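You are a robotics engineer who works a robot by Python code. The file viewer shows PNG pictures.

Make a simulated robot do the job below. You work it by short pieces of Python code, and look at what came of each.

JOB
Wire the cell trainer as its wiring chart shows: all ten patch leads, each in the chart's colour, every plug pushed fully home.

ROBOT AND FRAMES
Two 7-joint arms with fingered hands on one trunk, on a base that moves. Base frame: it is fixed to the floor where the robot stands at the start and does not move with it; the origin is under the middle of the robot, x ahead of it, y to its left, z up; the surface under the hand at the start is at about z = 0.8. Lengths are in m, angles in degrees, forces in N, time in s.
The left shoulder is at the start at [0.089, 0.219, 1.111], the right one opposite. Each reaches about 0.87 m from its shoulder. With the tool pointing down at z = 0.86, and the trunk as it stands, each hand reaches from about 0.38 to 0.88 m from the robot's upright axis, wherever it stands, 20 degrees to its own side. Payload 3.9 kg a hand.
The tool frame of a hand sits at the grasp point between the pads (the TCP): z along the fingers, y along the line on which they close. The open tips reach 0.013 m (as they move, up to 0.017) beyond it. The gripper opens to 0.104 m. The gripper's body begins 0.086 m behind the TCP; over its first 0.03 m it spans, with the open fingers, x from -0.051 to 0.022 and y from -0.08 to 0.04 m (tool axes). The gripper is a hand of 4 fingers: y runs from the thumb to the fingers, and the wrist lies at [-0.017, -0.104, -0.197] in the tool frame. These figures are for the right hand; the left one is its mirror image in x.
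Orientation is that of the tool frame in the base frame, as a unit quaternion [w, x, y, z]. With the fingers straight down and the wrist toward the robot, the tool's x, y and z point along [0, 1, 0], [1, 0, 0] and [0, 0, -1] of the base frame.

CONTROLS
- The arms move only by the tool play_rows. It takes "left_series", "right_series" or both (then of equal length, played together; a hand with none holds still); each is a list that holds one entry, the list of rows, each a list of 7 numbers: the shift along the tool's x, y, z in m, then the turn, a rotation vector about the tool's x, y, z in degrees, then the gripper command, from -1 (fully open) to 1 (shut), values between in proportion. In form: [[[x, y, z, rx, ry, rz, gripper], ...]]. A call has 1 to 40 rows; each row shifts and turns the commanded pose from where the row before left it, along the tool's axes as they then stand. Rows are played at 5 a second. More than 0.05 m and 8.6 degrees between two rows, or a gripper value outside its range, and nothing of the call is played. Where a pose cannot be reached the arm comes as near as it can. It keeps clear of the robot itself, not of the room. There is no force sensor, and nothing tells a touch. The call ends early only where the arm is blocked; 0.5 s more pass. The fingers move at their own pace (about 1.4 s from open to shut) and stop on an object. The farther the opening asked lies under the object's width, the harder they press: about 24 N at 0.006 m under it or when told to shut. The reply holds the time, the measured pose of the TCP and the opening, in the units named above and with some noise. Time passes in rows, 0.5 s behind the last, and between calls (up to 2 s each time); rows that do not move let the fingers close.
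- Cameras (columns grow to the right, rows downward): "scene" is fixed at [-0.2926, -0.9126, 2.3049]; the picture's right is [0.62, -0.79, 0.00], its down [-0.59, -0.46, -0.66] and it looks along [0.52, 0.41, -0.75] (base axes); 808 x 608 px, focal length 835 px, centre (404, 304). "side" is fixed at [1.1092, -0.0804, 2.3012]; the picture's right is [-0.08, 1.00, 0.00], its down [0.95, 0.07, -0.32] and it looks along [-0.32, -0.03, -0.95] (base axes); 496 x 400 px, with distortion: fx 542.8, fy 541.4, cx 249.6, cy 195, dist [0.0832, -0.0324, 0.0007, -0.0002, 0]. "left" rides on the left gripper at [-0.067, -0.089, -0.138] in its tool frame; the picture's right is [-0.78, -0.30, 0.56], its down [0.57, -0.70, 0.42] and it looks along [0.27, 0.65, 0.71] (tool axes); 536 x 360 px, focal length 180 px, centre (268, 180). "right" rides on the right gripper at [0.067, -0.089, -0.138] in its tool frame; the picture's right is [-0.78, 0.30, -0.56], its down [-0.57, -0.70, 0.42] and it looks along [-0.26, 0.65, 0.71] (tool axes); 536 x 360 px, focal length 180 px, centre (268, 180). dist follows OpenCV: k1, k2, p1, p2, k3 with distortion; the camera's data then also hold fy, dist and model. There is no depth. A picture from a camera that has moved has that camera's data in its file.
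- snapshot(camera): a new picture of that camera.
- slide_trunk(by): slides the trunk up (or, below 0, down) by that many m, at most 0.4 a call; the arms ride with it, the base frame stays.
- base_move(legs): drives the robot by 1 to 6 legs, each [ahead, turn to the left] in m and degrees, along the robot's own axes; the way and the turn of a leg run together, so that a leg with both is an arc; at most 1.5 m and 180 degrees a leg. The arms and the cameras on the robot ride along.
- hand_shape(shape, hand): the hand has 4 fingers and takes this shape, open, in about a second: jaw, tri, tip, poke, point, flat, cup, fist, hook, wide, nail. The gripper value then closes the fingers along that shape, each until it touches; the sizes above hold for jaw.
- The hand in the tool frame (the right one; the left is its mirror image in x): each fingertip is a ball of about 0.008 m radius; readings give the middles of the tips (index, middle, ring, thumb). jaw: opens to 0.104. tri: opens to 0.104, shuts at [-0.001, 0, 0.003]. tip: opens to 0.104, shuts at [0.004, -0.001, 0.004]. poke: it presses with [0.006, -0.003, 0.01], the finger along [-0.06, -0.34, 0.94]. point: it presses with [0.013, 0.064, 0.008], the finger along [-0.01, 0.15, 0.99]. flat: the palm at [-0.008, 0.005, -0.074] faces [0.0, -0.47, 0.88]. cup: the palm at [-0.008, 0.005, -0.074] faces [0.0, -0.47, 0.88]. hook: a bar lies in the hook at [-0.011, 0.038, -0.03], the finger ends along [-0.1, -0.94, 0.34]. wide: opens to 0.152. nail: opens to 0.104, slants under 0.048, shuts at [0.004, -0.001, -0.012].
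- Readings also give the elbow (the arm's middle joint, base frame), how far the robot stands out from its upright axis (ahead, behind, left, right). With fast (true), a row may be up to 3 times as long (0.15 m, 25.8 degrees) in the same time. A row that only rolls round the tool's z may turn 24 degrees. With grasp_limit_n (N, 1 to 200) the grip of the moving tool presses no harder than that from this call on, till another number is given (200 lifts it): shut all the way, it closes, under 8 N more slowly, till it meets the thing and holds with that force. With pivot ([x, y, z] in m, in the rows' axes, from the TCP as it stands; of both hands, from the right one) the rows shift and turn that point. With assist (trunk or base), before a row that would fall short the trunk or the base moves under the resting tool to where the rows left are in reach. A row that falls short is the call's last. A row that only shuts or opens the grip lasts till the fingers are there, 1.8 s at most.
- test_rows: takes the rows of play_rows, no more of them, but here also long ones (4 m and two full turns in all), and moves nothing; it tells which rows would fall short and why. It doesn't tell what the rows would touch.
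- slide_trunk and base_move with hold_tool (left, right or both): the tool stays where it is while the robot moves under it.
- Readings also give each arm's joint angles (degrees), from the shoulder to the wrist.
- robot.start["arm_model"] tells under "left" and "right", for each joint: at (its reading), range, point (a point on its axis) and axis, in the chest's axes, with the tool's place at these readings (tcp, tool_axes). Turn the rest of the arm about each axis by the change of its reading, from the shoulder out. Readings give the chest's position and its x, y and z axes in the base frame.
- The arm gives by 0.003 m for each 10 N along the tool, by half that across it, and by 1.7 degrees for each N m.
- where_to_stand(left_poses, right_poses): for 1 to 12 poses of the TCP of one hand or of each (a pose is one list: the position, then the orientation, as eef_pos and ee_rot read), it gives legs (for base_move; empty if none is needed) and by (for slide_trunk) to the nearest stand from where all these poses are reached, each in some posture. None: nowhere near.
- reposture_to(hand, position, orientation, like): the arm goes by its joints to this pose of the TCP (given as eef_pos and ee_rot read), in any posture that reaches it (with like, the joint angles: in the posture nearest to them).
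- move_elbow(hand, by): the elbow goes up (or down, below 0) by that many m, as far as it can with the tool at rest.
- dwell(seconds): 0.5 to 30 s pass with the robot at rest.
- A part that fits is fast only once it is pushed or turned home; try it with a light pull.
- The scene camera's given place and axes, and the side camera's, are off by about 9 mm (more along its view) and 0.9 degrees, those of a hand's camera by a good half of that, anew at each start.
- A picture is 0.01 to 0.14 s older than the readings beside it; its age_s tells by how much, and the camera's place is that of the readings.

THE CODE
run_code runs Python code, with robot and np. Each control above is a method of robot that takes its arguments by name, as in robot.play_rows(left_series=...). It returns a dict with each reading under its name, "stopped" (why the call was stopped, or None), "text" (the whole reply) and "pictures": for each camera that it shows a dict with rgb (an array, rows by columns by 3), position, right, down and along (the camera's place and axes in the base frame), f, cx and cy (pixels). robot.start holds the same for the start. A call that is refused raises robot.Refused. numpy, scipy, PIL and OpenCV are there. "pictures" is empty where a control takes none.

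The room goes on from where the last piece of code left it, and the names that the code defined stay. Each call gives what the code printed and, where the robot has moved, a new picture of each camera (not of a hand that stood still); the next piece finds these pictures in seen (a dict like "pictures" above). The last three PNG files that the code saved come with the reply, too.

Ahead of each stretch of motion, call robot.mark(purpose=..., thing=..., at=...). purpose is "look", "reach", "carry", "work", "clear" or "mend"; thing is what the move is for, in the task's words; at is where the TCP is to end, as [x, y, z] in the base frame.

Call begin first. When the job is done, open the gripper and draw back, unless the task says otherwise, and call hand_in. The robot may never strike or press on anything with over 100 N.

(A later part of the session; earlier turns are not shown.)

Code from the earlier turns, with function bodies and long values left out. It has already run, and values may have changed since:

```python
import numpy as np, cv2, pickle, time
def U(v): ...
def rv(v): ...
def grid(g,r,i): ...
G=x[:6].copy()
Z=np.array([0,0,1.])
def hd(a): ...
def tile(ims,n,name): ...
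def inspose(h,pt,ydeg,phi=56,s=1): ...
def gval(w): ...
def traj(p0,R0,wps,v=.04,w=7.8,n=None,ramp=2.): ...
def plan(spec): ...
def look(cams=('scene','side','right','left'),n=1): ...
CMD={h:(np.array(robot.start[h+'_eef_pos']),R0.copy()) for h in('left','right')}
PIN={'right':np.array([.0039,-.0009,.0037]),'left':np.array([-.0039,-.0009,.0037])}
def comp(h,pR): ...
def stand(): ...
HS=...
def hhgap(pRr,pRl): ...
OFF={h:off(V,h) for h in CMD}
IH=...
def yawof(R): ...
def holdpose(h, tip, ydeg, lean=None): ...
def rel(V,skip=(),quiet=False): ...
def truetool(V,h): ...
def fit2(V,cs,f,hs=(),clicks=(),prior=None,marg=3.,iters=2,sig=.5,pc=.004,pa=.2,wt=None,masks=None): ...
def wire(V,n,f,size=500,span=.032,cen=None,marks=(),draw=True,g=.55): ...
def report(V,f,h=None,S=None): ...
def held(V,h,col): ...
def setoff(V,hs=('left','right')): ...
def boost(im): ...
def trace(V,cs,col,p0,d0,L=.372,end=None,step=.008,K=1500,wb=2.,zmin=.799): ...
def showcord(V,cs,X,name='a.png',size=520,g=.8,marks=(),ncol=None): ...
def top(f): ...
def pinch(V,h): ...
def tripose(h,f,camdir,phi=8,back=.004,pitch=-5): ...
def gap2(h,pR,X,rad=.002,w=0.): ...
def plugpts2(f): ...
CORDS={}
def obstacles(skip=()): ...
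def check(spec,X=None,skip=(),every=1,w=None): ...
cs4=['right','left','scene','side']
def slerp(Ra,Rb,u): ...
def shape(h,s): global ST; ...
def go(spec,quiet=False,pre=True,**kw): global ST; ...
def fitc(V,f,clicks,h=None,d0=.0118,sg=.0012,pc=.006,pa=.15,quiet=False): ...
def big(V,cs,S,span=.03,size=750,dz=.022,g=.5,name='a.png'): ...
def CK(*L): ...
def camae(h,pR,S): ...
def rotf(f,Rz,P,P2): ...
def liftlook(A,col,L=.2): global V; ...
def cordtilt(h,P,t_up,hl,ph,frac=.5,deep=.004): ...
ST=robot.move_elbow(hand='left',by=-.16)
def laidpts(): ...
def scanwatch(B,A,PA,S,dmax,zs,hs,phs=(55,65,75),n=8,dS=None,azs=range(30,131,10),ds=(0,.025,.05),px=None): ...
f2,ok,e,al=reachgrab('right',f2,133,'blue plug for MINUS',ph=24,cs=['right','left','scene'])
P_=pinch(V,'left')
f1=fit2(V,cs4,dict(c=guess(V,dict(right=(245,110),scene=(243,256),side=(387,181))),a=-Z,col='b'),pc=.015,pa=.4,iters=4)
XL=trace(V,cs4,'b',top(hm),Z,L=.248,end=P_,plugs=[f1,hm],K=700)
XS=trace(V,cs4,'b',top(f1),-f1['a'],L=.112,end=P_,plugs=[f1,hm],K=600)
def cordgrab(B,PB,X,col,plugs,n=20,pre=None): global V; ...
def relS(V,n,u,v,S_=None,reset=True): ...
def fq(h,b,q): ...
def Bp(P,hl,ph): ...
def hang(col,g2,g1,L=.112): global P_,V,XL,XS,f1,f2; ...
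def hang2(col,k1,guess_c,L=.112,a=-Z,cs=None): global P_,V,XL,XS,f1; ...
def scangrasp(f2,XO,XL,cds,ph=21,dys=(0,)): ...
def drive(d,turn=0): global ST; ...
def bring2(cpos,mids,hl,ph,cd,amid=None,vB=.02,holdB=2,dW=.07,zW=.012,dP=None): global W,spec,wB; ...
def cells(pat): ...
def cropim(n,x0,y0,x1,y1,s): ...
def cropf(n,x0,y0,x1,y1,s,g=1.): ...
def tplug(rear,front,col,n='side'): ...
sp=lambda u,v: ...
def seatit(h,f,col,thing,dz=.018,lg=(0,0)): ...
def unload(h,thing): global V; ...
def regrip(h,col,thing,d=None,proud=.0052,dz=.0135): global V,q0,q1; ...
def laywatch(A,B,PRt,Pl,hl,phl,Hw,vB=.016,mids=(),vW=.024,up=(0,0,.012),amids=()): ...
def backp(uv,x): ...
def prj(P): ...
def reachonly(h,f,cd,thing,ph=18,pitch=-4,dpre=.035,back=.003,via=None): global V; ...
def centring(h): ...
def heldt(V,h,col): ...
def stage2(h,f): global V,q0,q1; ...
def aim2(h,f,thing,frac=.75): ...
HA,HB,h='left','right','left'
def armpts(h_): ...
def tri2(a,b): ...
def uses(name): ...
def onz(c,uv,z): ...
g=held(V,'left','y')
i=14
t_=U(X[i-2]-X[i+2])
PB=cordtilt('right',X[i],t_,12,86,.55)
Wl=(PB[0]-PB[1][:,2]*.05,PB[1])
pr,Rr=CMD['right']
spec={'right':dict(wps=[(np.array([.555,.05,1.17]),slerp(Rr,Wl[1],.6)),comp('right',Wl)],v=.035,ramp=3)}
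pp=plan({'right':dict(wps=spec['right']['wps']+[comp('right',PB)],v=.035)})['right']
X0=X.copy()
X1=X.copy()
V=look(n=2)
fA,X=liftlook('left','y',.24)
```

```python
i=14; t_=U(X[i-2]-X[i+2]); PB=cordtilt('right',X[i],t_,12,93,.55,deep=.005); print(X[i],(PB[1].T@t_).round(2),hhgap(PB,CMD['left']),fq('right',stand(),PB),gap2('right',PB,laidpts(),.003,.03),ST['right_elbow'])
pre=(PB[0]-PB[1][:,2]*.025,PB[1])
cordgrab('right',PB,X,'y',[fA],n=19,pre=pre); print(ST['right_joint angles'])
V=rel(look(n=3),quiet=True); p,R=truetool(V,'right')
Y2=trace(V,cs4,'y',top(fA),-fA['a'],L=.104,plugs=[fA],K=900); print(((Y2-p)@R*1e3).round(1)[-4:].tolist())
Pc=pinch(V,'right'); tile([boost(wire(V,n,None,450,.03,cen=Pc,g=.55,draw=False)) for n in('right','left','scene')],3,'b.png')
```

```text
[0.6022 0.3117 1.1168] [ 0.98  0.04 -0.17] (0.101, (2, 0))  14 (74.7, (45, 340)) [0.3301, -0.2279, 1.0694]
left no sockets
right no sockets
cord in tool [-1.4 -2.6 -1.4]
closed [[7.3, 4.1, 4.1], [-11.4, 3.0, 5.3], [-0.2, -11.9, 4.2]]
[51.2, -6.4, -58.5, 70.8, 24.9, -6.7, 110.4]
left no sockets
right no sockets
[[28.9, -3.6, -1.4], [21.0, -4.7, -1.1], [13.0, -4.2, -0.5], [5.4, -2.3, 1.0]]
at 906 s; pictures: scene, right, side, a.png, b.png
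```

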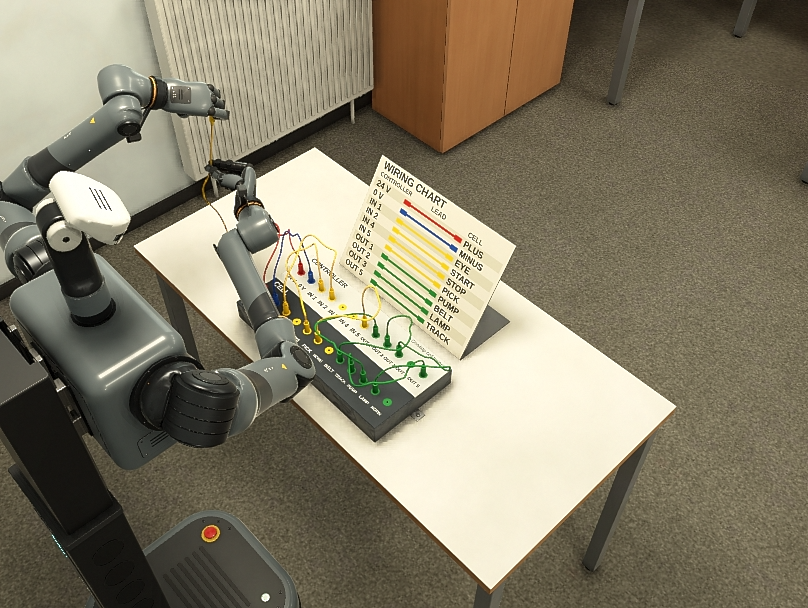

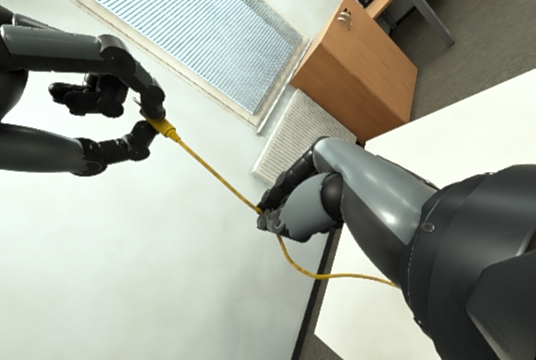

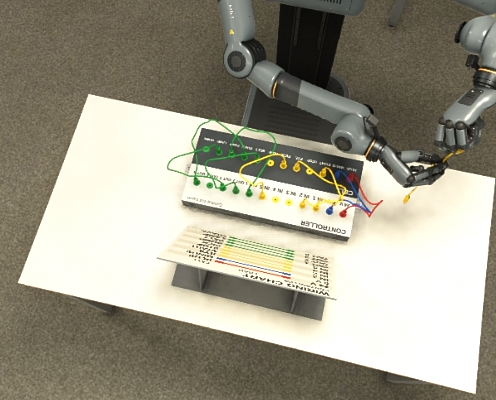

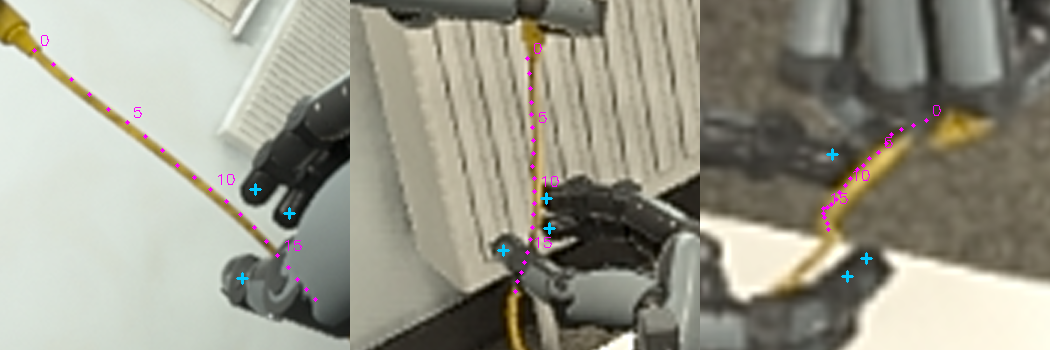

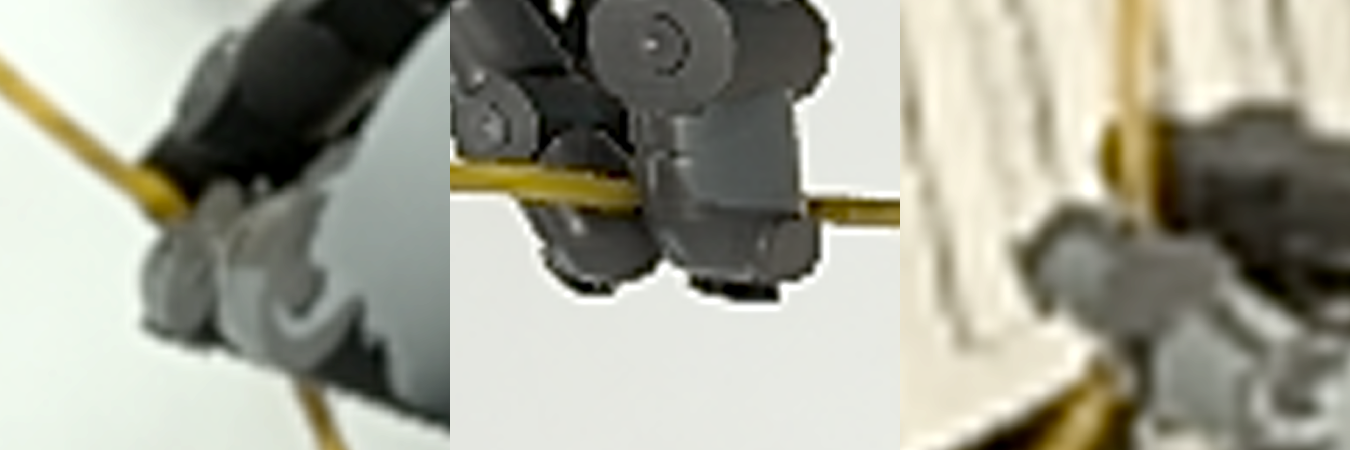

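```python
setoff(V); key=(1,3); S=grid(G,*key); print(S,pinch(V,'right'),fA['c'])
for ax in(.10,.22):
  IH['left']=(np.array([.002,.0015,.0068]),U([ax,-.11,.97]))
  for k in((1,3),(0,5)):
    for hdg in(-25,-35,-45,-55,-65):
        q=holdpose('left',grid(G,*k)-[0,0,.0135],hdg); g={c:min(gap2('left',(q[0]+Z*dz,q[1]),CORDS[c],.002,w_)[0] for dz,w_ in((0,.026),(0,.004),(.02,.004))) for c in CORDS}; c_=sorted(g,key=g.get)[:3]
        print(ax,k,hdg,'plugs',[gap2('left',q,obstacles(()),.006,w_)[0] for w_ in(.004,.026)],{c:g[c] for c in c_})
print(CORDS['3-2'][::3].round(3).tolist())
P0=pinch(V,'right')-OFF['right'][0]; dR=hd(95); pl_,Rl=CMD['left']; cA=fA['c']-OFF['left'][0]
P1=P0+[0,0,.025]; La=Bp(P1,12,60); Lb=Bp(P1+[0,0,.005],12,48); tgt=P1+dR*.064+Z*.108+hd(5)*.008; Q=rv(np.cross(Z,dR)*8); Ra=(tgt+Q@(pl_-cA),Q@Rl); Rb=(Ra[0]-Ra[1][:,2]*.055+dR*.02,Ra[1])
TB=traj(*CMD['right'],[La],n=6,ramp=1); TA=traj(pl_,Rl,[Ra],n=len(TB),ramp=1); n=len(TA); TB+=[TB[-1]]*2; TB+=traj(*TB[-1],[Lb],n=3,ramp=1); TA+=[TA[-1]]; TA+=traj(*TA[-1],[Rb],n=4,ramp=1)
print('span',[round(float(np.linalg.norm((a[0]+a[1]@Rl.T@(cA-pl_))-(b[0]+b[1]@(PIN['right']-[0,0,.004]))))*1e3) for a,b in zip(TA[:n],TB)])
wB=[Bp(p,hh,ph) for p,hh,ph in(([.585,.27,1.29],10,50),([.555,.16,1.315],8,55),([.52,.07,1.285],6,57),([.508,.035,1.24],5,58))]
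wA=[(Rb[0]+[-.005,.015,.01],slerp(Rb[1],inspose('left',np.zeros(3),-48,30,-1)[1],.3)),inspose('left',np.array([.555,.30,1.19]),-48,30,-1),inspose('left',np.array([.555,.145,1.08]),-50,24,-1)]
TB+=traj(*TB[-1],wB,.03,ramp=4); TA+=[TA[-1]]*4; TA+=traj(*TA[-1],wA,.03,ramp=3)
spec={'right':dict(T=TB),'left':dict(T=TA,gs=[1.]*n+[gval(.034)])}; check(spec,every=2)
```

```text
[0.5404 0.0296 0.8531] [0.6024 0.3151 1.1192] [0.6231 0.3048 1.2475]
0.1 (1, 3) -25 plugs [8.3, 8.3] {'2-4': -5.5, '3-2': 0.1, '1-1': 33.5}
0.1 (1, 3) -35 plugs [10.5, 10.5] {'2-4': -7.8, '3-2': 3.5, '1-1': 35.7}
0.1 (1, 3) -45 plugs [7.2, 7.3] {'2-4': -8.5, '3-2': 6.0, '1-1': 39.1}
0.1 (1, 3) -55 plugs [4.4, 3.0] {'2-4': -6.2, '3-2': 3.3, '1-1': 38.0}
0.1 (1, 3) -65 plugs [2.5, -1.4] {'2-4': -6.2, '3-2': 3.5, '1-1': 33.1}
0.1 (0, 5) -25 plugs [13.2, 14.7] {'6-5': 16.3, '3-2': 25.1, '7-9': 37.7}
0.1 (0, 5) -35 plugs [10.5, 11.2] {'6-5': 13.9, '3-2': 22.9, '2-4': 42.0}
0.1 (0, 5) -45 plugs [7.2, 7.3] {'6-5': 9.9, '3-2': 18.4, '7-9': 40.1}
0.1 (0, 5) -55 plugs [4.4, 3.0] {'6-5': 5.5, '3-2': 12.4, '7-9': 34.5}
0.1 (0, 5) -65 plugs [2.5, -1.4] {'6-5': 0.1, '3-2': 6.1, '2-4': 28.5}
0.22 (1, 3) -25 plugs [4.4, 4.4] {'2-4': -6.8, '3-2': -6.8, '1-1': 28.4}
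0.22 (1, 3) -35 plugs [7.7, 7.7] {'2-4': -11.4, '3-2': -2.0, '1-1': 27.3}
0.22 (1, 3) -45 plugs [9.8, 8.6] {'2-4': -7.6, '3-2': -5.7, '1-1': 29.1}
0.22 (1, 3) -55 plugs [6.8, 4.8] {'3-2': -8.2, '2-4': -7.9, '1-1': 26.6}
0.22 (1, 3) -65 plugs [3.6, 1.1] {'2-4': -5.0, '3-2': -3.7, '1-1': 24.9}
0.22 (0, 5) -25 plugs [14.1, 15.2] {'3-2': 13.1, '6-5': 17.8, '2-4': 42.1}
0.22 (0, 5) -35 plugs [12.4, 11.7] {'3-2': 11.8, '6-5': 15.4, '2-4': 40.2}
0.22 (0, 5) -45 plugs [9.8, 8.6] {'3-2': 4.1, '6-5': 13.4, '2-4': 30.1}
0.22 (0, 5) -55 plugs [6.8, 4.8] {'3-2': -0.0, '6-5': 9.0, '2-4': 21.8}
0.22 (0, 5) -65 plugs [4.5, 1.1] {'3-2': -7.9, '6-5': 3.6, '2-4': 13.0}
[[0.546, 0.067, 0.888], [0.554, 0.075, 0.909], [0.564, 0.08, 0.93], [0.577, 0.082, 0.95], [0.592, 0.08, 0.969], [0.61, 0.084, 0.982], [0.631, 0.095, 0.985], [0.637, 0.101, 0.981], [0.658, 0.102, 0.991], [0.668, 0.082, 0.992], [0.67, 0.061, 0.981], [0.674, 0.038, 0.976], [0.662, 0.022, 0.965], [0.653, 0.02, 0.943], [0.646, 0.018, 0.92], [0.645, 0.014, 0.896]]
span [129, 125, 123, 123, 124, 126]
 0 hh   95 | r [0.604 0.312 1.123] floor 197.9 chart 285 plugs 161.0 laid (87.3, (45, 340)) | l [0.629 0.312 1.249] floor 406.7 chart 399 plugs 385.3 laid (282.6, (9, 118))
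 2 hh   86 | r [0.604 0.314 1.133] floor 250.5 chart 295 plugs 213.5 laid (135.3, (45, 340)) | l [0.622 0.342 1.251] floor 419.0 chart 421 plugs 398.6 laid (295.7, (9, 118))
 4 hh   84 | r [0.604 0.316 1.143] floor 286.9 chart 310 plugs 262.1 laid (162.1, (31, 118)) | l [0.615 0.373 1.252] floor 432.9 chart 444 plugs 413.8 laid (311.3, (9, 118))
 6 hh   85 | r [0.604 0.316 1.145] floor 291.5 chart 314 plugs 270.9 laid (166.7, (31, 118)) | l [0.613 0.38  1.252] floor 435.4 chart 438 plugs 416.2 laid (312.4, (9, 118))
 8 hh  107 | r [0.604 0.316 1.147] floor 294.6 chart 317 plugs 274.6 laid (169.8, (31, 118)) | l [0.594 0.386 1.272] floor 454.7 chart 464 plugs 433.8 laid (335.1, (9, 118))
10 hh   93 | r [0.604 0.316 1.15 ] floor 304.3 chart 326 plugs 284.6 laid (179.5, (31, 118)) | l [0.574 0.392 1.292] floor 474.0 chart 490 plugs 452.4 laid (358.6, (9, 118))
12 hh   88 | r [0.603 0.315 1.17 ] floor 322.7 chart 336 plugs 302.1 laid (198.2, (31, 118)) | l [0.574 0.392 1.292] floor 474.0 chart 490 plugs 452.4 laid (358.6, (9, 118))
14 hh   75 | r [0.598 0.307 1.225] floor 371.2 chart 362 plugs 347.9 laid (248.4, (31, 118)) | l [0.574 0.392 1.292] floor 474.0 chart 490 plugs 452.4 laid (358.6, (9, 118))
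16 hh   70 | r [0.589 0.283 1.278] floor 415.9 chart 388 plugs 388.3 laid (296.0, (31, 117)) | l [0.573 0.399 1.297] floor 481.6 chart 497 plugs 460.6 laid (366.8, (9, 118))
18 hh  103 | r [0.578 0.247 1.302] floor 432.8 chart 399 plugs 401.2 laid (311.4, (31, 350)) | l [0.57  0.407 1.302] floor 486.8 chart 506 plugs 468.6 laid (375.4, (9, 118))
20 hh  151 | r [0.562 0.183 1.315] floor 441.7 chart 406 plugs 405.5 laid (310.7, (31, 351)) | l [0.565 0.392 1.286] floor 468.6 chart 492 plugs 447.4 laid (356.1, (9, 118))
22 hh  179 | r [0.542 0.125 1.31 ] floor 436.1 chart 413 plugs 399.5 laid (306.8, (31, 342)) | l [0.559 0.354 1.245] floor 415.8 chart 452 plugs 393.0 laid (303.8, (18, 118))
24 hh  200 | r [0.521 0.072 1.287] floor 411.8 chart 412 plugs 376.0 laid (291.7, (31, 341)) | l [0.556 0.308 1.2  ] floor 355.0 chart 406 plugs 331.1 laid (244.2, (18, 118))
26 hh  190 | r [0.511 0.043 1.255] floor 379.2 chart 401 plugs 341.7 laid (269.6, (31, 340)) | l [0.556 0.265 1.165] floor 307.3 chart 369 plugs 280.3 laid (199.9, (18, 118))
28 hh  162 | r [0.508 0.036 1.241] floor 364.9 chart 395 plugs 327.3 laid (258.8, (18, 340)) | l [0.555 0.215 1.129] floor 262.9 chart 334 plugs 231.4 laid (163.8, (18, 118))
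30 hh  133 | r [0.508 0.036 1.241] floor 364.9 chart 395 plugs 327.3 laid (258.8, (18, 340)) | l [0.555 0.165 1.096] floor 228.2 chart 303 plugs 191.8 laid (119.1, (18, 343))
32 hh  126 | r [0.508 0.036 1.241] floor 364.9 chart 395 plugs 327.3 laid (258.8, (18, 340)) | l [0.555 0.146 1.084] floor 216.2 chart 293 plugs 180.0 laid (100.6, (18, 342))
33 rows: every row is in reach
at 906 s; pictures: scene, side
```

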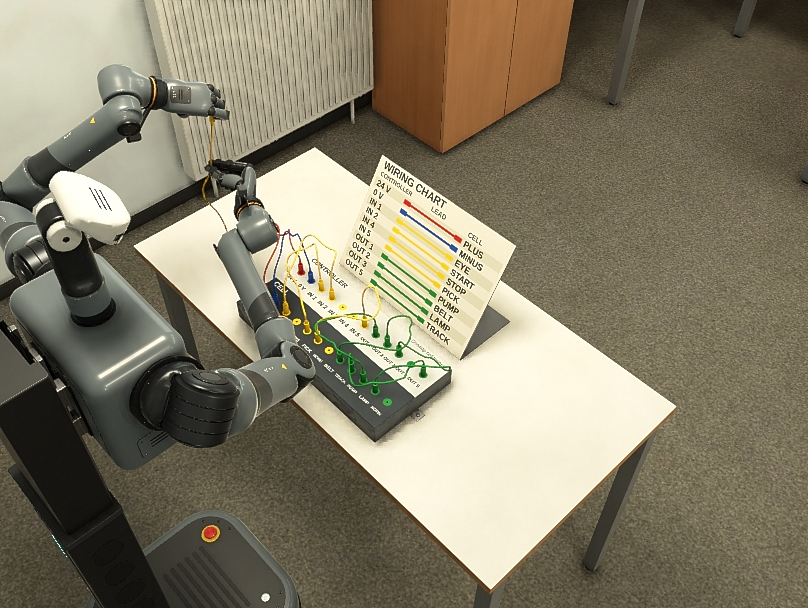

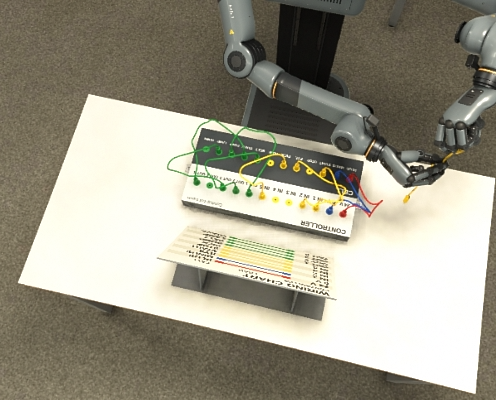

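```python
robot.mark(purpose='carry',thing='yellow patch lead (IN 4 to STOP)',at=[.508,.035,1.24])
go(spec); shape('left','tri'); print(ST['chest position'])
V=rel(look(n=1),quiet=True); V=look(n=2); V=look(n=2)
```

```text
33 rows, clock 913.9
  right [0.5051 0.0372 1.2405] err [-2.9  1.7 -0.3] w 0.0 q [71, 65, -56, 138, 54, -40, 115]
  left [0.5546 0.1451 1.0833] err [-0.8 -0.5 -0.8] w 0.0338 q [17, 80, -6, 122, 110, -64, 3]
[0.0429, 0.0028, 1.2355]
at 915 s; pictures: scene, right, left, side
```

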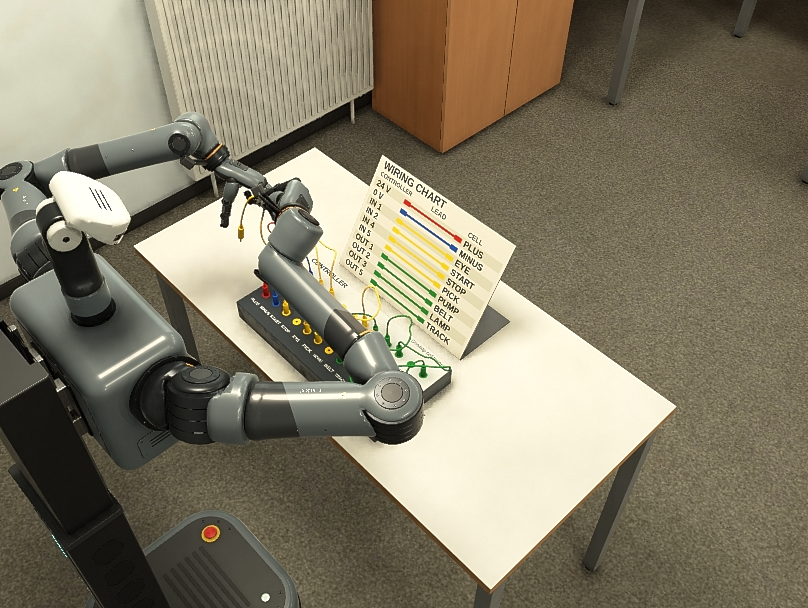

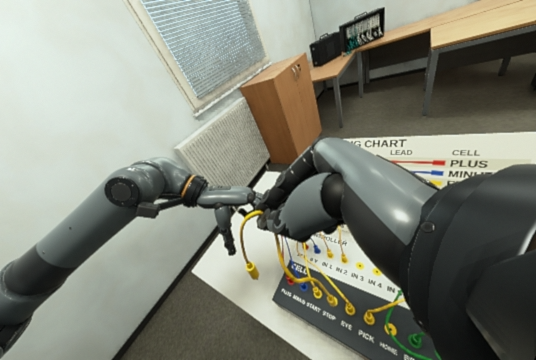

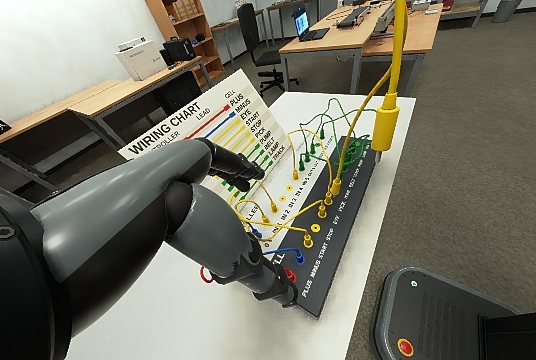

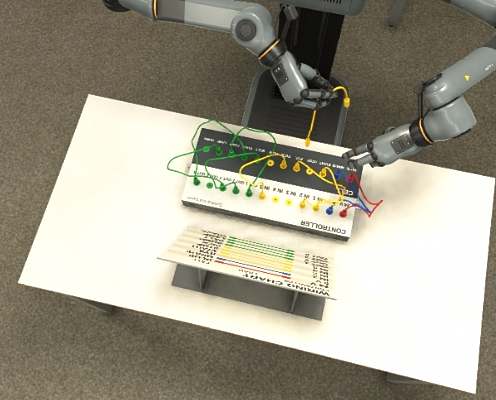

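```python
V=look(n=2)
hang('y',dict(left=(336,187),right=(332,300),side=(307,143)),dict(left=(384,127),right=(252,271),scene=(241,233),side=(346,102)))
XO=np.r_[plugpts2(f1),XS]; h0=yawof(CMD[HB][1]); print(S,h0)
scangrasp(f2,XO,XL,(-107,-122,-137,-152),ph=18)
IH['left']=(np.array([.002,.0015,.0068]),U([.13,-.11,.98])); PRt=holdpose('left',S+[0,0,.006],-38); print(camae('left',PRt,S))
dS=(np.r_[XS[:8],plugpts2(f1)]-P_)@rv([0,0,-h0]).T
res=scanwatch(HB,HA,PRt,S,.215,(1.0,1.025,1.05),range(-30,41,10),dS=dS,azs=range(70,151,10),phs=(55,65,75,85))
```

```text
[0.5097 0.0102 0.9801] [[-0.78, 0.05], [-0.05, 0.36], [-0.15, -0.75]]
c [0.509  0.0108 0.9911] lean(deg x,y) [ 4.5 -3.5] sd [0.65 0.95 0.84] rms 0.27
[0.4745 0.0853 1.147 ] [[0.24, 0.22], [0.94, -0.32], [-0.57, -0.75], [-0.03, -0.27]]
c [0.4749 0.0868 1.147 ] lean(deg x,y) [-2.8 11.1] sd [0.14 0.37 0.15] rms 0.15
pinch [0.5057 0.0383 1.2383]
[[0.507, 0.012, 1.013], [0.507, 0.014, 1.045], [0.503, 0.013, 1.076], [0.496, 0.014, 1.108], [0.486, 0.014, 1.138], [0.475, 0.023, 1.165], [0.489, 0.036, 1.191], [0.5, 0.036, 1.22]]
[0.5404 0.0296 0.8531] 3.0571619080491925
0 -107 other leg  -2 own cord   6 los  85 laid  50 hands  81 True
0 -122 other leg -12 own cord   5 los  69 laid  42 hands  79 True
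0 -137 other leg  -8 own cord   4 los  51 laid  43 hands  78 True
0 -152 other leg   6 own cord   3 los  34 laid  49 hands  77 True
(np.float64(166.80025673935694), np.float64(56.04739868375343))
[0.508, -0.151, 1.0] -20 85 gap 0.151 az -121 daz 72 el 36 los 0.015 0.009 0.028 px [260.0, 303.0] short 100.9 12 laid 14.2
[0.508, -0.151, 1.0] -30 85 gap 0.148 az -126 daz 67 el 37 los 0.015 0.012 0.044 px [257.0, 325.0] short 96.2 19 laid 9.7
[0.508, -0.151, 1.0] -20 75 gap 0.151 az -122 daz 71 el 40 los 0.014 0.009 0.032 px [238.0, 295.0] short 100.9 12 laid 20.9
[0.54, -0.154, 1.0] -20 65 gap 0.145 az -117 daz 76 el 45 los 0.01 0.007 0.051 px [212.0, 308.0] short 92.5 12 laid 24.9
[0.508, -0.151, 1.0] -30 75 gap 0.148 az -126 daz 67 el 41 los 0.014 0.012 0.047 px [234.0, 317.0] short 96.2 19 laid 17.0
[0.524, -0.061, 1.025] 0 85 gap 0.079 az -117 daz 76 el 46 los 0.007 0.007 0.015 px [312.0, 279.0] short 44.1 40 laid 21.0
[0.561, -0.09, 1.0] -20 75 gap 0.081 az -119 daz 74 el 48 los 0.009 0.009 0.035 px [265.0, 323.0] short 26.5 16 laid 7.7
[0.508, -0.151, 1.0] -20 65 gap 0.15 az -123 daz 70 el 43 los 0.012 0.01 0.037 px [218.0, 287.0] short 100.9 12 laid 26.3
at 915 s; pictures: a.png
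```

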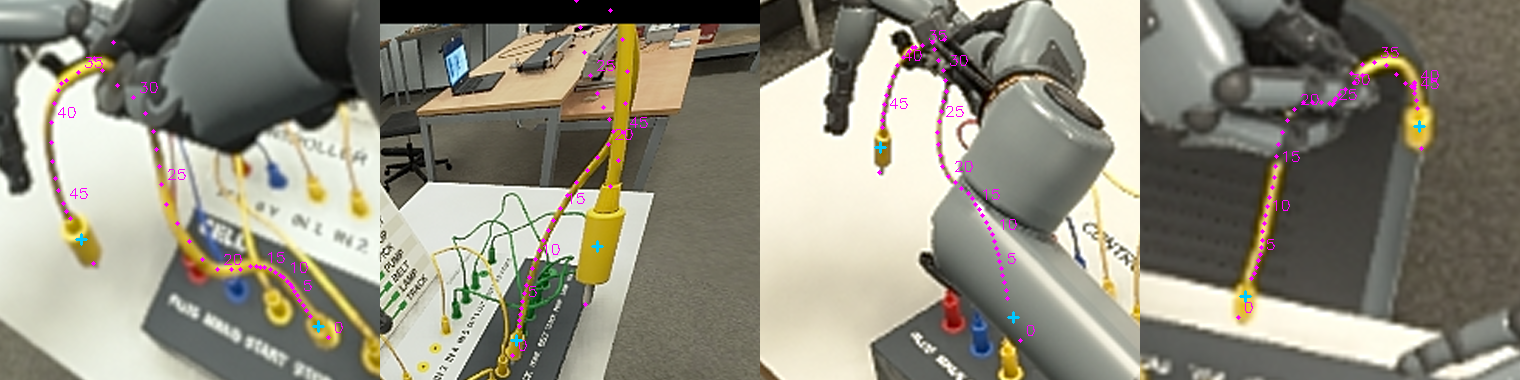

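```python
V=rel(look(n=6),quiet=True)
big(V,['left','right'],f2['c'],span=.03,dz=0,g=.8); tile([boost(wire(V,n_,f2,450,.03,cen=f2['c'],g=.8)) for n_ in('left','right','side')],3,'b.png')
for ph in(16,24): scangrasp(f2,XO,XL,(-92,-100,-152,-162,-172),ph=ph)
scangrasp(f2,XO,XL,(-107,-122,-137,-152),ph=18,dys=(-30,25))
```

```text
0 -92 other leg   5 own cord   4 los 102 laid  56 hands  78 True
0 -100 other leg  -2 own cord   4 los  95 laid  53 hands  78 True
0 -152 other leg   1 own cord   1 los  38 laid  51 hands  74 True
0 -162 other leg   5 own cord   0 los  27 laid  56 hands  69 True
0 -172 other leg  12 own cord  -0 los  20 laid  53 hands  64 True
0 -92 other leg  13 own cord  13 los  90 laid  55 hands  96 True
0 -100 other leg   7 own cord  13 los  82 laid  51 hands  95 True
0 -152 other leg  10 own cord  10 los  23 laid  44 hands  88 True
0 -162 other leg  12 own cord  10 los  16 laid  50 hands  83 True
0 -172 other leg  13 own cord  10 los  17 laid  51 hands  79 True
-30 -107 other leg  21 own cord   7 los 111 laid  59 hands  89 True
-30 -122 other leg   6 own cord   6 los  99 laid  47 hands  88 True
-30 -137 other leg  -2 own cord   6 los  85 laid  46 hands  87 True
-30 -152 other leg -12 own cord   5 los  69 laid  52 hands  86 True
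25 -107 other leg -11 own cord   4 los  57 laid  41 hands  73 True
25 -122 other leg   0 own cord   3 los  39 laid  38 hands  72 True
25 -137 other leg   7 own cord   3 los  23 laid  40 hands  72 True
25 -152 other leg  13 own cord   2 los  17 laid  46 hands  71 True
at 915 s; pictures: a.png, b.png
```

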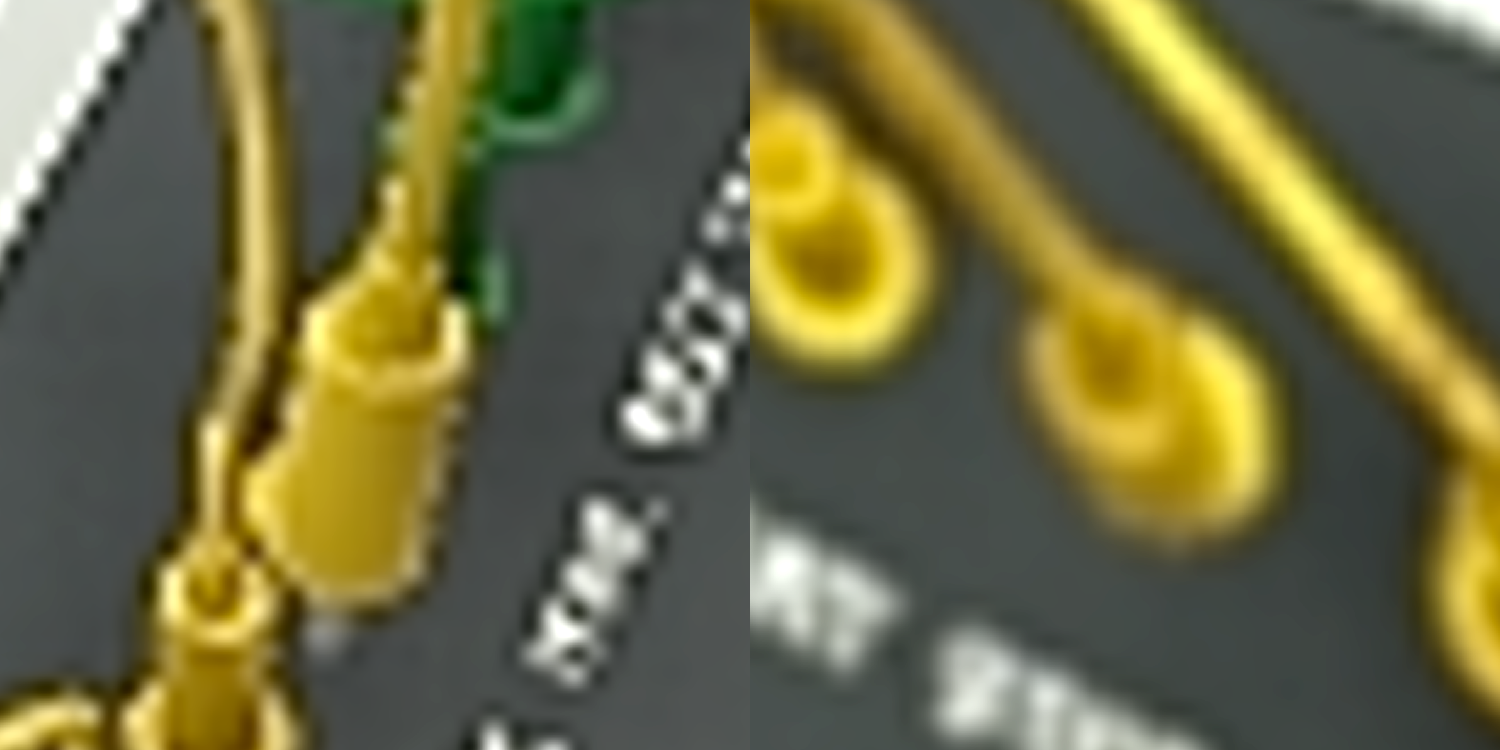

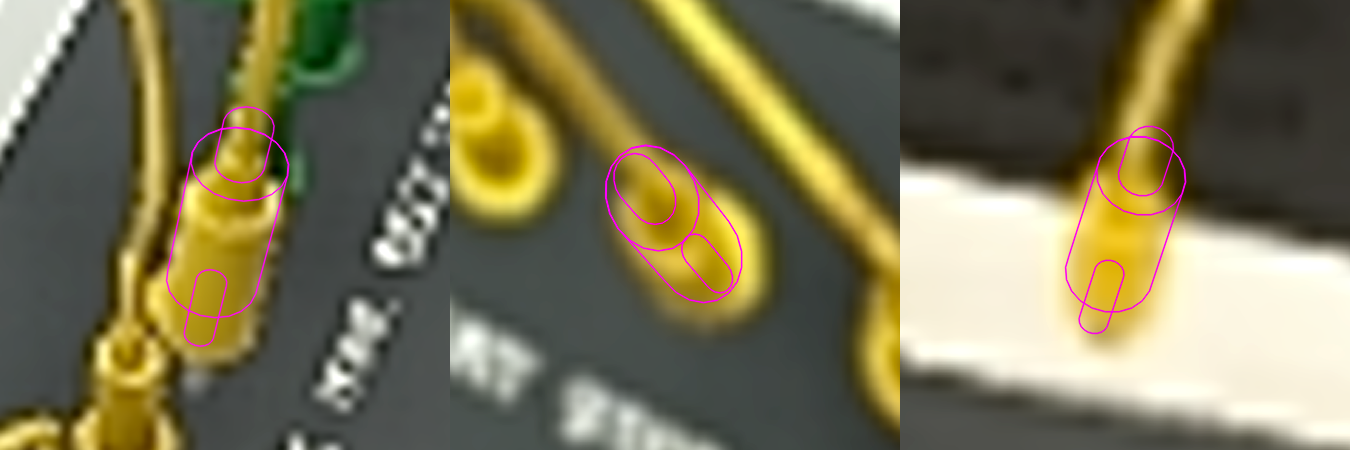

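```python
ck=CK(('left','ring',318,335,.4),('left','ring',380,380,.4),('left','ring',455,340,.4),('left','top',410,255,.7),('left','edge',440,480,.6),('left','fring',350,598,.5),('left','fring',420,565,.6),('left','tip',322,638,.6),
      ('right','ring',1045,365,.6),('right','ring',1125,435,.5),('right','ring',1180,345,.8),('right','fring',1175,535,.9))
f2=fitc(V,dict(f2,c=f2['c']-[0,0,.008]),ck,None,pc=.005,pa=.15); report(V,f2)
XL=trace(V,cs4,'y',top(f2),-f2['a'],L=.248,end=P_,plugs=[f1,f2],K=700)
for ph in(20,26):
  for cd in(-95,-150,-160):
    PG_=tripose('left',f2,hd(cd),phi=ph,back=.003,pitch=-4); pre=(PG_[0]-hd(cd)*.035+Z*.005,PG_[1])
    for via in(None,(pre[0]-hd(cd)*.03+[0.01,0.01,.02],slerp(CMD['left'][1],PG_[1],.8))):
        sp_={'left':dict(wps=([via] if via else [])+[comp('left',pre),comp('left',PG_)+(.013,)],v=.028,g=gval(.030),gr=(0,1e-3))}
        pp=plan(sp_)['left'][0]; print(cd,ph,via is not None,round(yawof(PG_[1])),[round(gap2('left',q,XO,.005,.03)[0]) for q in pp],gap2('left',pp[-1],XO,.005,.03)[1],'own',min(gap2('left',q,XL,.002,.04)[0] for q in pp[:-2]),'laid',min(gap2('left',q,laidpts(),.003,.05)[0] for q in pp),fq('left',stand(),PG_))
print(HS[-12:].round(3).tolist())
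```

```text
residuals [('l', 'ring', [0.1]), ('l', 'ring', [0.1]), ('l', 'ring', [-0.1]), ('l', 'top', [-0.4, 0.4]), ('l', 'edge', [0.1]), ('l', 'fring', [0.0]), ('l', 'fring', [0.2]), ('l', 'tip', [0.2, 0.0]), ('r', 'ring', [0.1]), ('r', 'ring', [-0.1]), ('r', 'ring', [0.2]), ('r', 'fring', [0.3])]
c [0.509  0.0112 0.9832] lean(deg x,y) [3.3 1.6] sd [0.78 1.23 1.02] rms 0.28
-95 20 False -4 [91, 72, 50, 29, 13, 2, 1, 4, 7, 7] (44, 4) own 10.1 laid 42.6   7
-95 20 True -4 [94, 86, 71, 54, 35, 15, 2, 1, 5, 7, 7] (44, 4) own 7.1 laid 40.3   7
-150 20 False -59 [92, 78, 59, 32, 12, 0, -3, -3, -11, -8] (47, 4) own 16.3 laid 43.0  14
-150 20 True -59 [94, 88, 71, 47, 26, 1, 0, -6, -9, -8] (47, 4) own 12.4 laid 41.1  14
-160 20 False -69 [91, 78, 59, 34, 15, 3, -5, -6, 2, -1] (47, 4) own 19.7 laid 47.4  18
-160 20 True -69 [94, 89, 72, 52, 38, 12, -4, -2, 1, -1] (47, 4) own 14.7 laid 36.2  18
-95 26 False -3 [91, 74, 53, 35, 20, 13, 9, 8, 8, 7] (44, 4) own 17.2 laid 42.4   5
-95 26 True -3 [95, 87, 74, 58, 42, 24, 13, 8, 8, 8, 7] (44, 4) own 13.9 laid 39.9   5
-150 26 False -58 [92, 79, 63, 38, 19, 6, -4, -4, 2, -1] (47, 4) own 21.3 laid 39.1  17
-150 26 True -58 [94, 90, 76, 56, 38, 11, -2, 0, 1, -1] (47, 4) own 21.5 laid 38.3  17
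-160 26 False -68 [92, 79, 63, 39, 23, 14, 6, -4, -5, -3] (46, 3) own 22.4 laid 43.5  22
-160 26 True -68 [94, 90, 77, 61, 50, 26, 6, -4, -4, -3] (46, 3) own 22.2 laid 36.3  22
[[-0.034, -0.03, -0.108, 0.016], [-0.012, 0.02, -0.078, 0.016], [-0.012, -0.005, -0.092, 0.016], [-0.012, -0.03, -0.108, 0.016], [0.008, 0.02, -0.078, 0.016], [0.008, -0.005, -0.092, 0.016], [0.008, -0.03, -0.108, 0.016], [-0.017, -0.052, -0.127, 0.035], [-0.017, -0.075, -0.157, 0.042], [-0.017, -0.104, -0.197, 0.06], [0.07, -0.095, -0.145, 0.018], [0.035, -0.08, -0.145, 0.008]]
at 915 s; pictures: none, as the robot has not moved
```

```python
for dy in(-25,-35,-45):
    Rz=rv([0,0,dy]); g2=rotf(f2,Rz,P_,P_); Xo=P_+(XO-P_)@Rz.T; Xl=P_+(XL-P_)@Rz.T
    HBn=Bp(P_-OFF['right'][0]+[0.01,0,0],5+dy,58); pp=plan({'right':dict(wps=[HBn],w=5)})['right']
    print(dy,g2['c'],fq('right',stand(),HBn),robot.test_rows(right_series=[pp[2]])['text'].split('\n')[0][:150])
    for cd in(-105,-115,-125):
        PG_=tripose('left',g2,hd(cd),phi=21,back=.003,pitch=-4); pre=(PG_[0]-hd(cd)*.035+Z*.005,PG_[1])
        pp=plan({'left':dict(wps=[comp('left',pre),comp('left',PG_)+(.013,)],v=.028)})['left'][0]
        print('  ',cd,round(yawof(PG_[1])),[round(gap2('left',q,Xo,.005,.03)[0]) for q in pp],gap2('left',pp[-1],Xo,.005,.03)[1],'own',min(gap2('left',q,Xl,.002,.04)[0] for q in pp[:-2]),'laid',min(gap2('left',q,laidpts(),.003,.05)[0] for q in pp),fq('left',stand(),PG_),hhgap(HBn,PG_)[0])
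```

```text
-25 [0.4972 0.0123 0.9832]  11 every row is in reach
   -105 -14 [72, 50, 26, 10, 14, 18, 21, 24, 25] (43, 4) own 10.2 laid 45.7   4 0.083
   -115 -24 [72, 51, 30, 11, 7, 6, 8, 12, 13] (43, 4) own 11.6 laid 43.0   4 0.08
   -125 -34 [72, 52, 32, 14, 5, -2, -3, -2, -2] (44, 4) own 12.3 laid 41.1   4 0.076
-35 [0.4928 0.0142 0.9832]  13 every row is in reach
   -105 -13 [62, 43, 18, 15, 26, 30, 34, 36, 37] (43, 4) own 9.8 laid 48.3   3 0.086
   -115 -24 [62, 46, 21, 11, 15, 17, 20, 24, 25] (43, 4) own 10.9 laid 45.2   3 0.082
   -125 -34 [63, 47, 24, 10, 8, 5, 8, 12, 13] (44, 4) own 12.2 laid 43.0   4 0.079
-45 [0.4888 0.0168 0.9832]  11 every row is in reach
   -105 -13 [52, 35, 15, 17, 33, 44, 47, 49, 49] (43, 4) own 9.7 laid 50.5   3 0.089
   -115 -23 [53, 36, 16, 16, 27, 30, 33, 36, 37] (43, 4) own 10.4 laid 47.2   3 0.085
   -125 -34 [53, 38, 17, 13, 16, 16, 19, 23, 24] (43, 4) own 11.8 laid 44.9   3 0.081
at 915 s; pictures: scene, side
```

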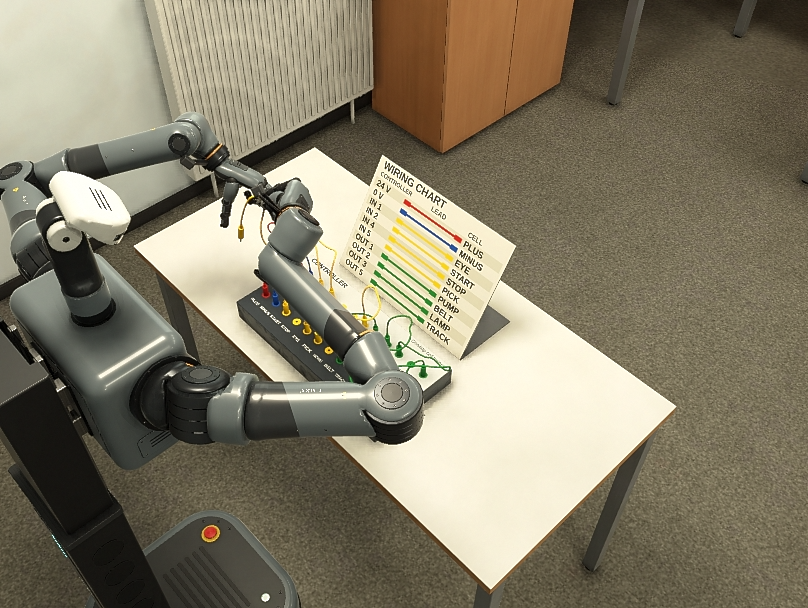

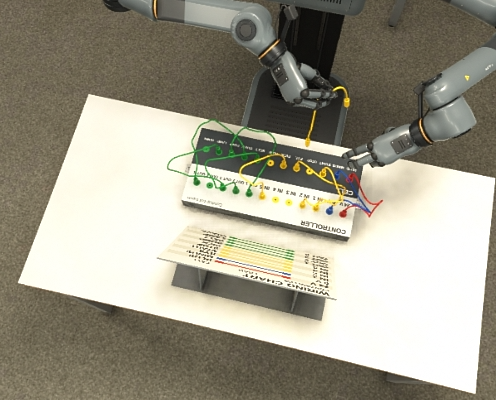

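```python
dy=-38; sh=np.array([.018,0,-.006]); Rz=rv([0,0,dy]); g2=rotf(f2,Rz,P_,P_+sh); g1=rotf(f1,Rz,P_,P_+sh); Xo=P_+sh+(XO-P_)@Rz.T
HBn=Bp(P_-OFF['right'][0]+sh,5+dy,58); PG_=tripose('left',g2,hd(-120),phi=20,back=.003,pitch=-4); Wm=(PG_[0]-hd(-120)*.085+Z*.03,PG_[1]); print(Wm[0],fq('left',stand(),PG_))
spec={'right':dict(wps=[HBn],w=4.5,v=.01,ramp=3),'left':dict(wps=[Wm],v=.015,ramp=3)}
pp=plan(spec); print([round(gap2('left',q,Xo,.005,.1)[0]) for q in pp['left'][0]],[gap2('left',q,laidpts(),.003,.03)[0] for q in pp['left'][0]])
robot.mark(purpose='reach',thing='yellow plug for STOP',at=[float(x) for x in PG_[0]])
assert min(gap2('left',q,laidpts(),.003,.03)[0] for q in pp['left'][0])>6 and min(gap2('left',q,Xo,.005,.03)[0] for q in pp['left'][0])>8
spec['left'].update(g=gval(.030),gr=(0,1e-3))
go(spec); V=look(n=1); V=look(n=1); V=look(n=2); V=rel(look(n=2),quiet=True); V=rel(look(n=5),quiet=True); setoff(V); P_=pinch(V,HB)
big(V,['left','right'],g2['c'],span=.03,dz=0,g=.8); tile([boost(wire(V,n_,ff,400,.03,cen=ff['c'],g=.8)) for n_,ff in(('left',g2),('right',g2),('side',g2),('right',g1))],4,'b.png')
```

```text
[0.5516 0.089  1.0139]   5
[49, 47, 46, 42, 36, 31, 24, 19, 16, 16, 16] [99.0, 94.2, 86.4, 76.9, 67.5, 58.6, 49.5, 40.8, 34.1, 30.4, 29.0]
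11 rows, clock 917.7
  right [0.5247 0.0397 1.2331] err [-1.4  0.9  0.4] w 0.0 q [74, 43, -63, 139, 23, -91, 151]
  left [0.5503 0.0892 1.0127] err [-1.3  0.2 -1.2] w 0.0298 q [9, 78, -22, 138, 59, -44, 44]
at 918 s; pictures: scene, right, left, side, a.png, b.png
```

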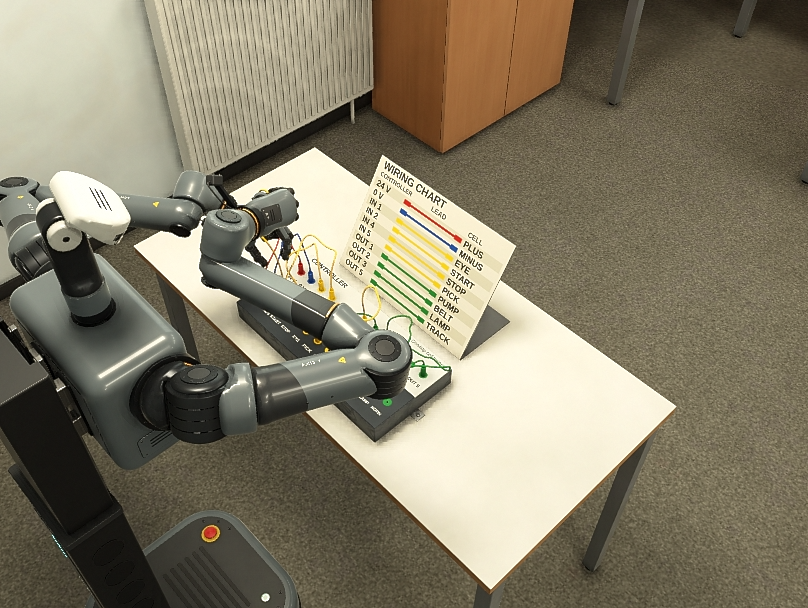

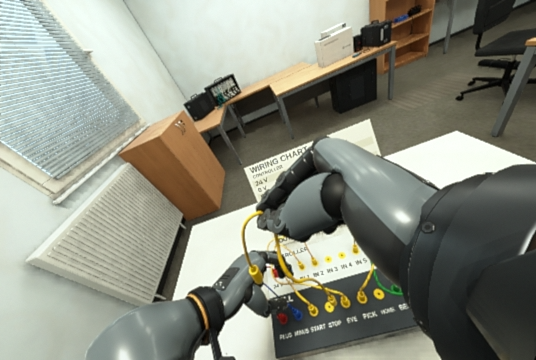

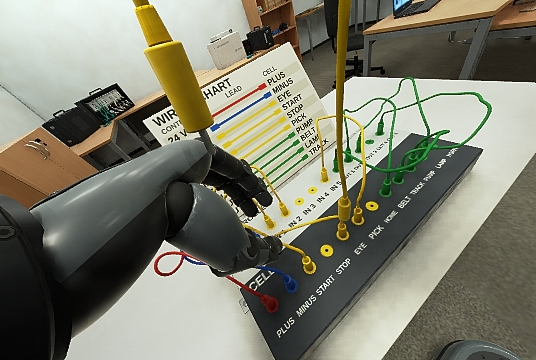

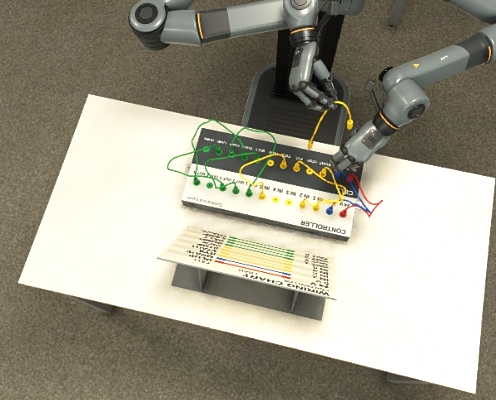

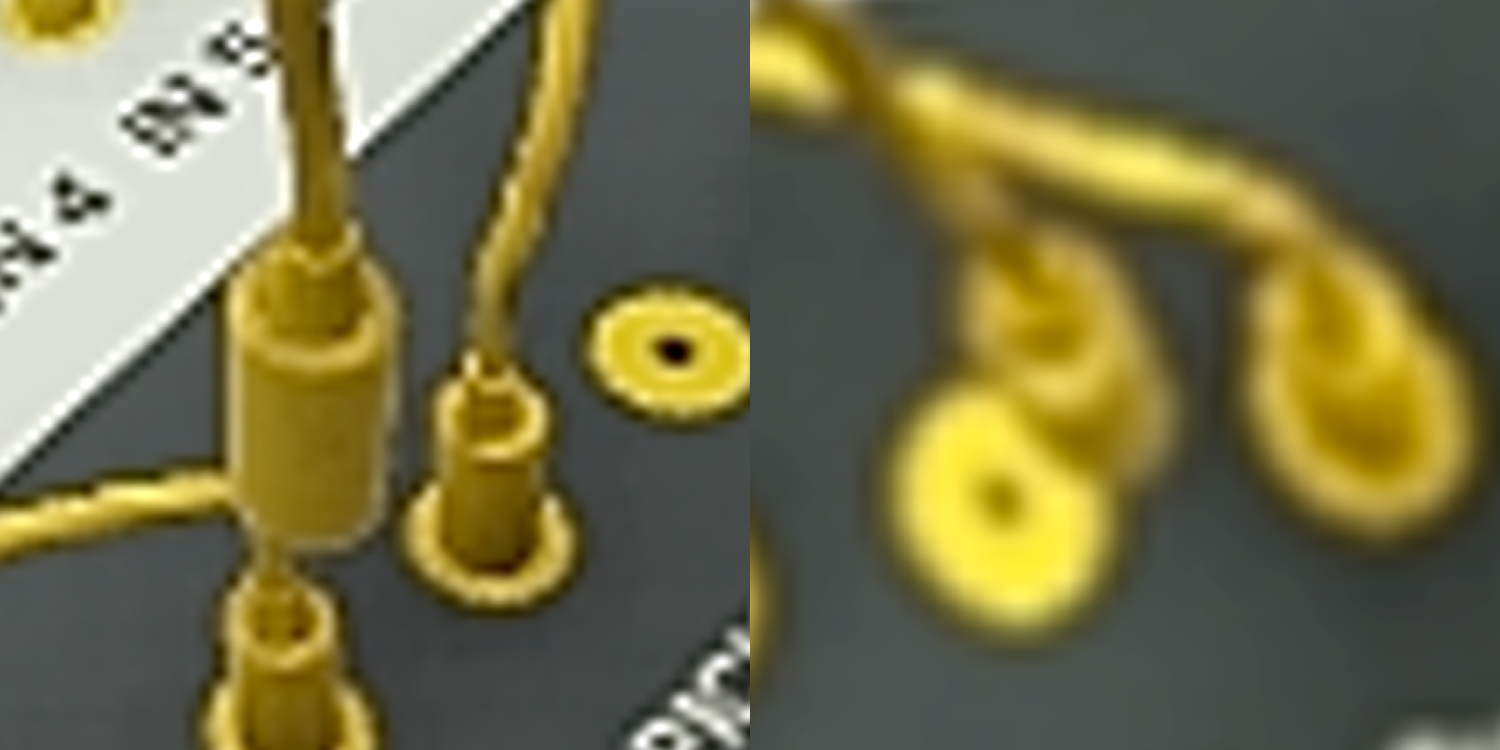

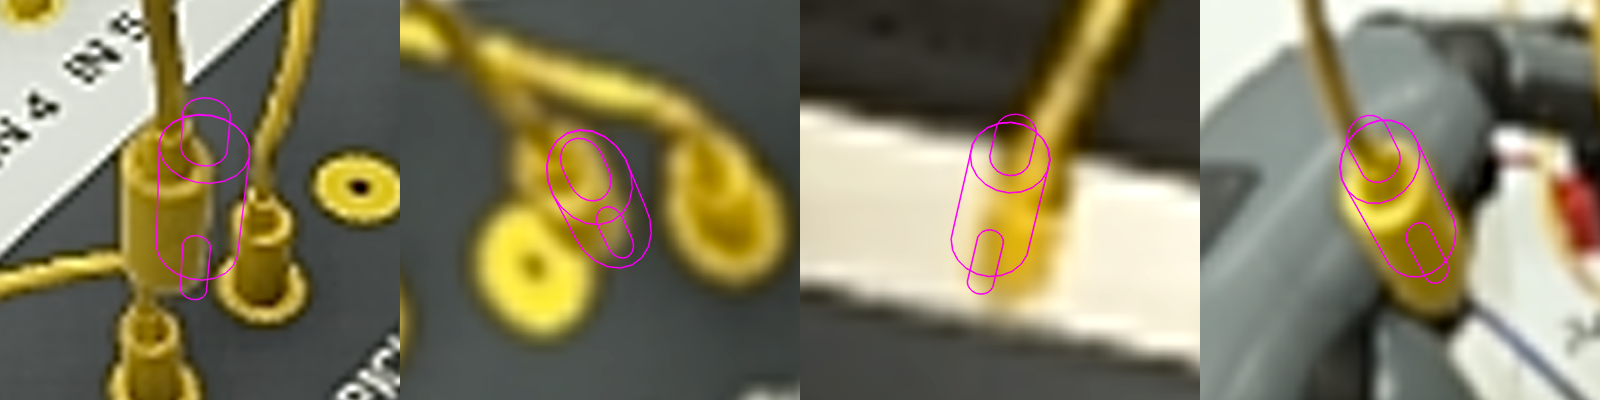

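```python
ck=CK(('left','ring',240,305,.4),('left','ring',305,355,.4),('left','ring',388,315,.4),('left','top',322,232,.6),('left','edge',229,450,.6),('left','edge',390,440,.6),('left','fring',305,548,.5),
      ('right','ring',975,310,.6),('right','ring',1060,385,.5),('right','ring',1120,320,.7),('right','top',1005,262,.9),('right','fring',1168,410,.8),('right','fring',1130,478,.8))
f2=fitc(V,g2,ck,None,pc=.008,pa=.15); report(V,f2)
f1=fit2(V,['left','right','side'],dict(g1,c=g1['c']-[0,0,.005]),pc=.008,pa=.3,iters=4); report(V,f1)
XS=trace(V,cs4,'y',top(f1),-f1['a'],L=.112,end=P_,plugs=[f1,f2],K=600); XL=trace(V,cs4,'y',top(f2),-f2['a'],L=.248,end=P_,plugs=[f1,f2],K=700); XO=np.r_[plugpts2(f1),XS]; h0=yawof(CMD[HB][1])
PG_=tripose('left',f2,hd(-120),phi=19,back=.003,pitch=-4); pre=(PG_[0]-hd(-120)*.035+Z*.005,PG_[1])
pp=plan({'left':dict(wps=[comp('left',pre),comp('left',PG_)+(.013,)],v=.028)})['left'][0]; gs_=[round(gap2('left',q,XO,.005,.03)[0]) for q in pp]; print(gs_,[round(gap2('left',q,XL,.002,.03)[0]) for q in pp],f2['rms'])
if min(gs_)>5 and f2['rms']<.8: reachonly('left',f2,-120,'yellow plug for STOP',ph=19); print(ST['left_joint angles'])
```

```text
residuals [('l', 'ring', [0.2]), ('l', 'ring', [0.1]), ('l', 'ring', [0.1]), ('l', 'top', [-0.4, 0.3]), ('l', 'edge', [0.3]), ('l', 'edge', [0.1]), ('l', 'fring', [0.1]), ('r', 'ring', [0.0]), ('r', 'ring', [0.1]), ('r', 'ring', [0.4]), ('r', 'top', [1.1, 0.7]), ('r', 'fring', [0.6]), ('r', 'fring', [0.2])]
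c [0.5128 0.0187 0.976 ] lean(deg x,y) [2.5 0.7] sd [0.92 1.02 1.31] rms 0.49
c [0.5251 0.0971 1.1378] lean(deg x,y) [1.  7.5] sd [0.26 0.1  0.03] rms 0.15
[11, 11, 5, 9, 12, 13] [59, 38, 23, 8, 0, -2] 0.48861199544154355
at 918 s; pictures: none, as the robot has not moved
```

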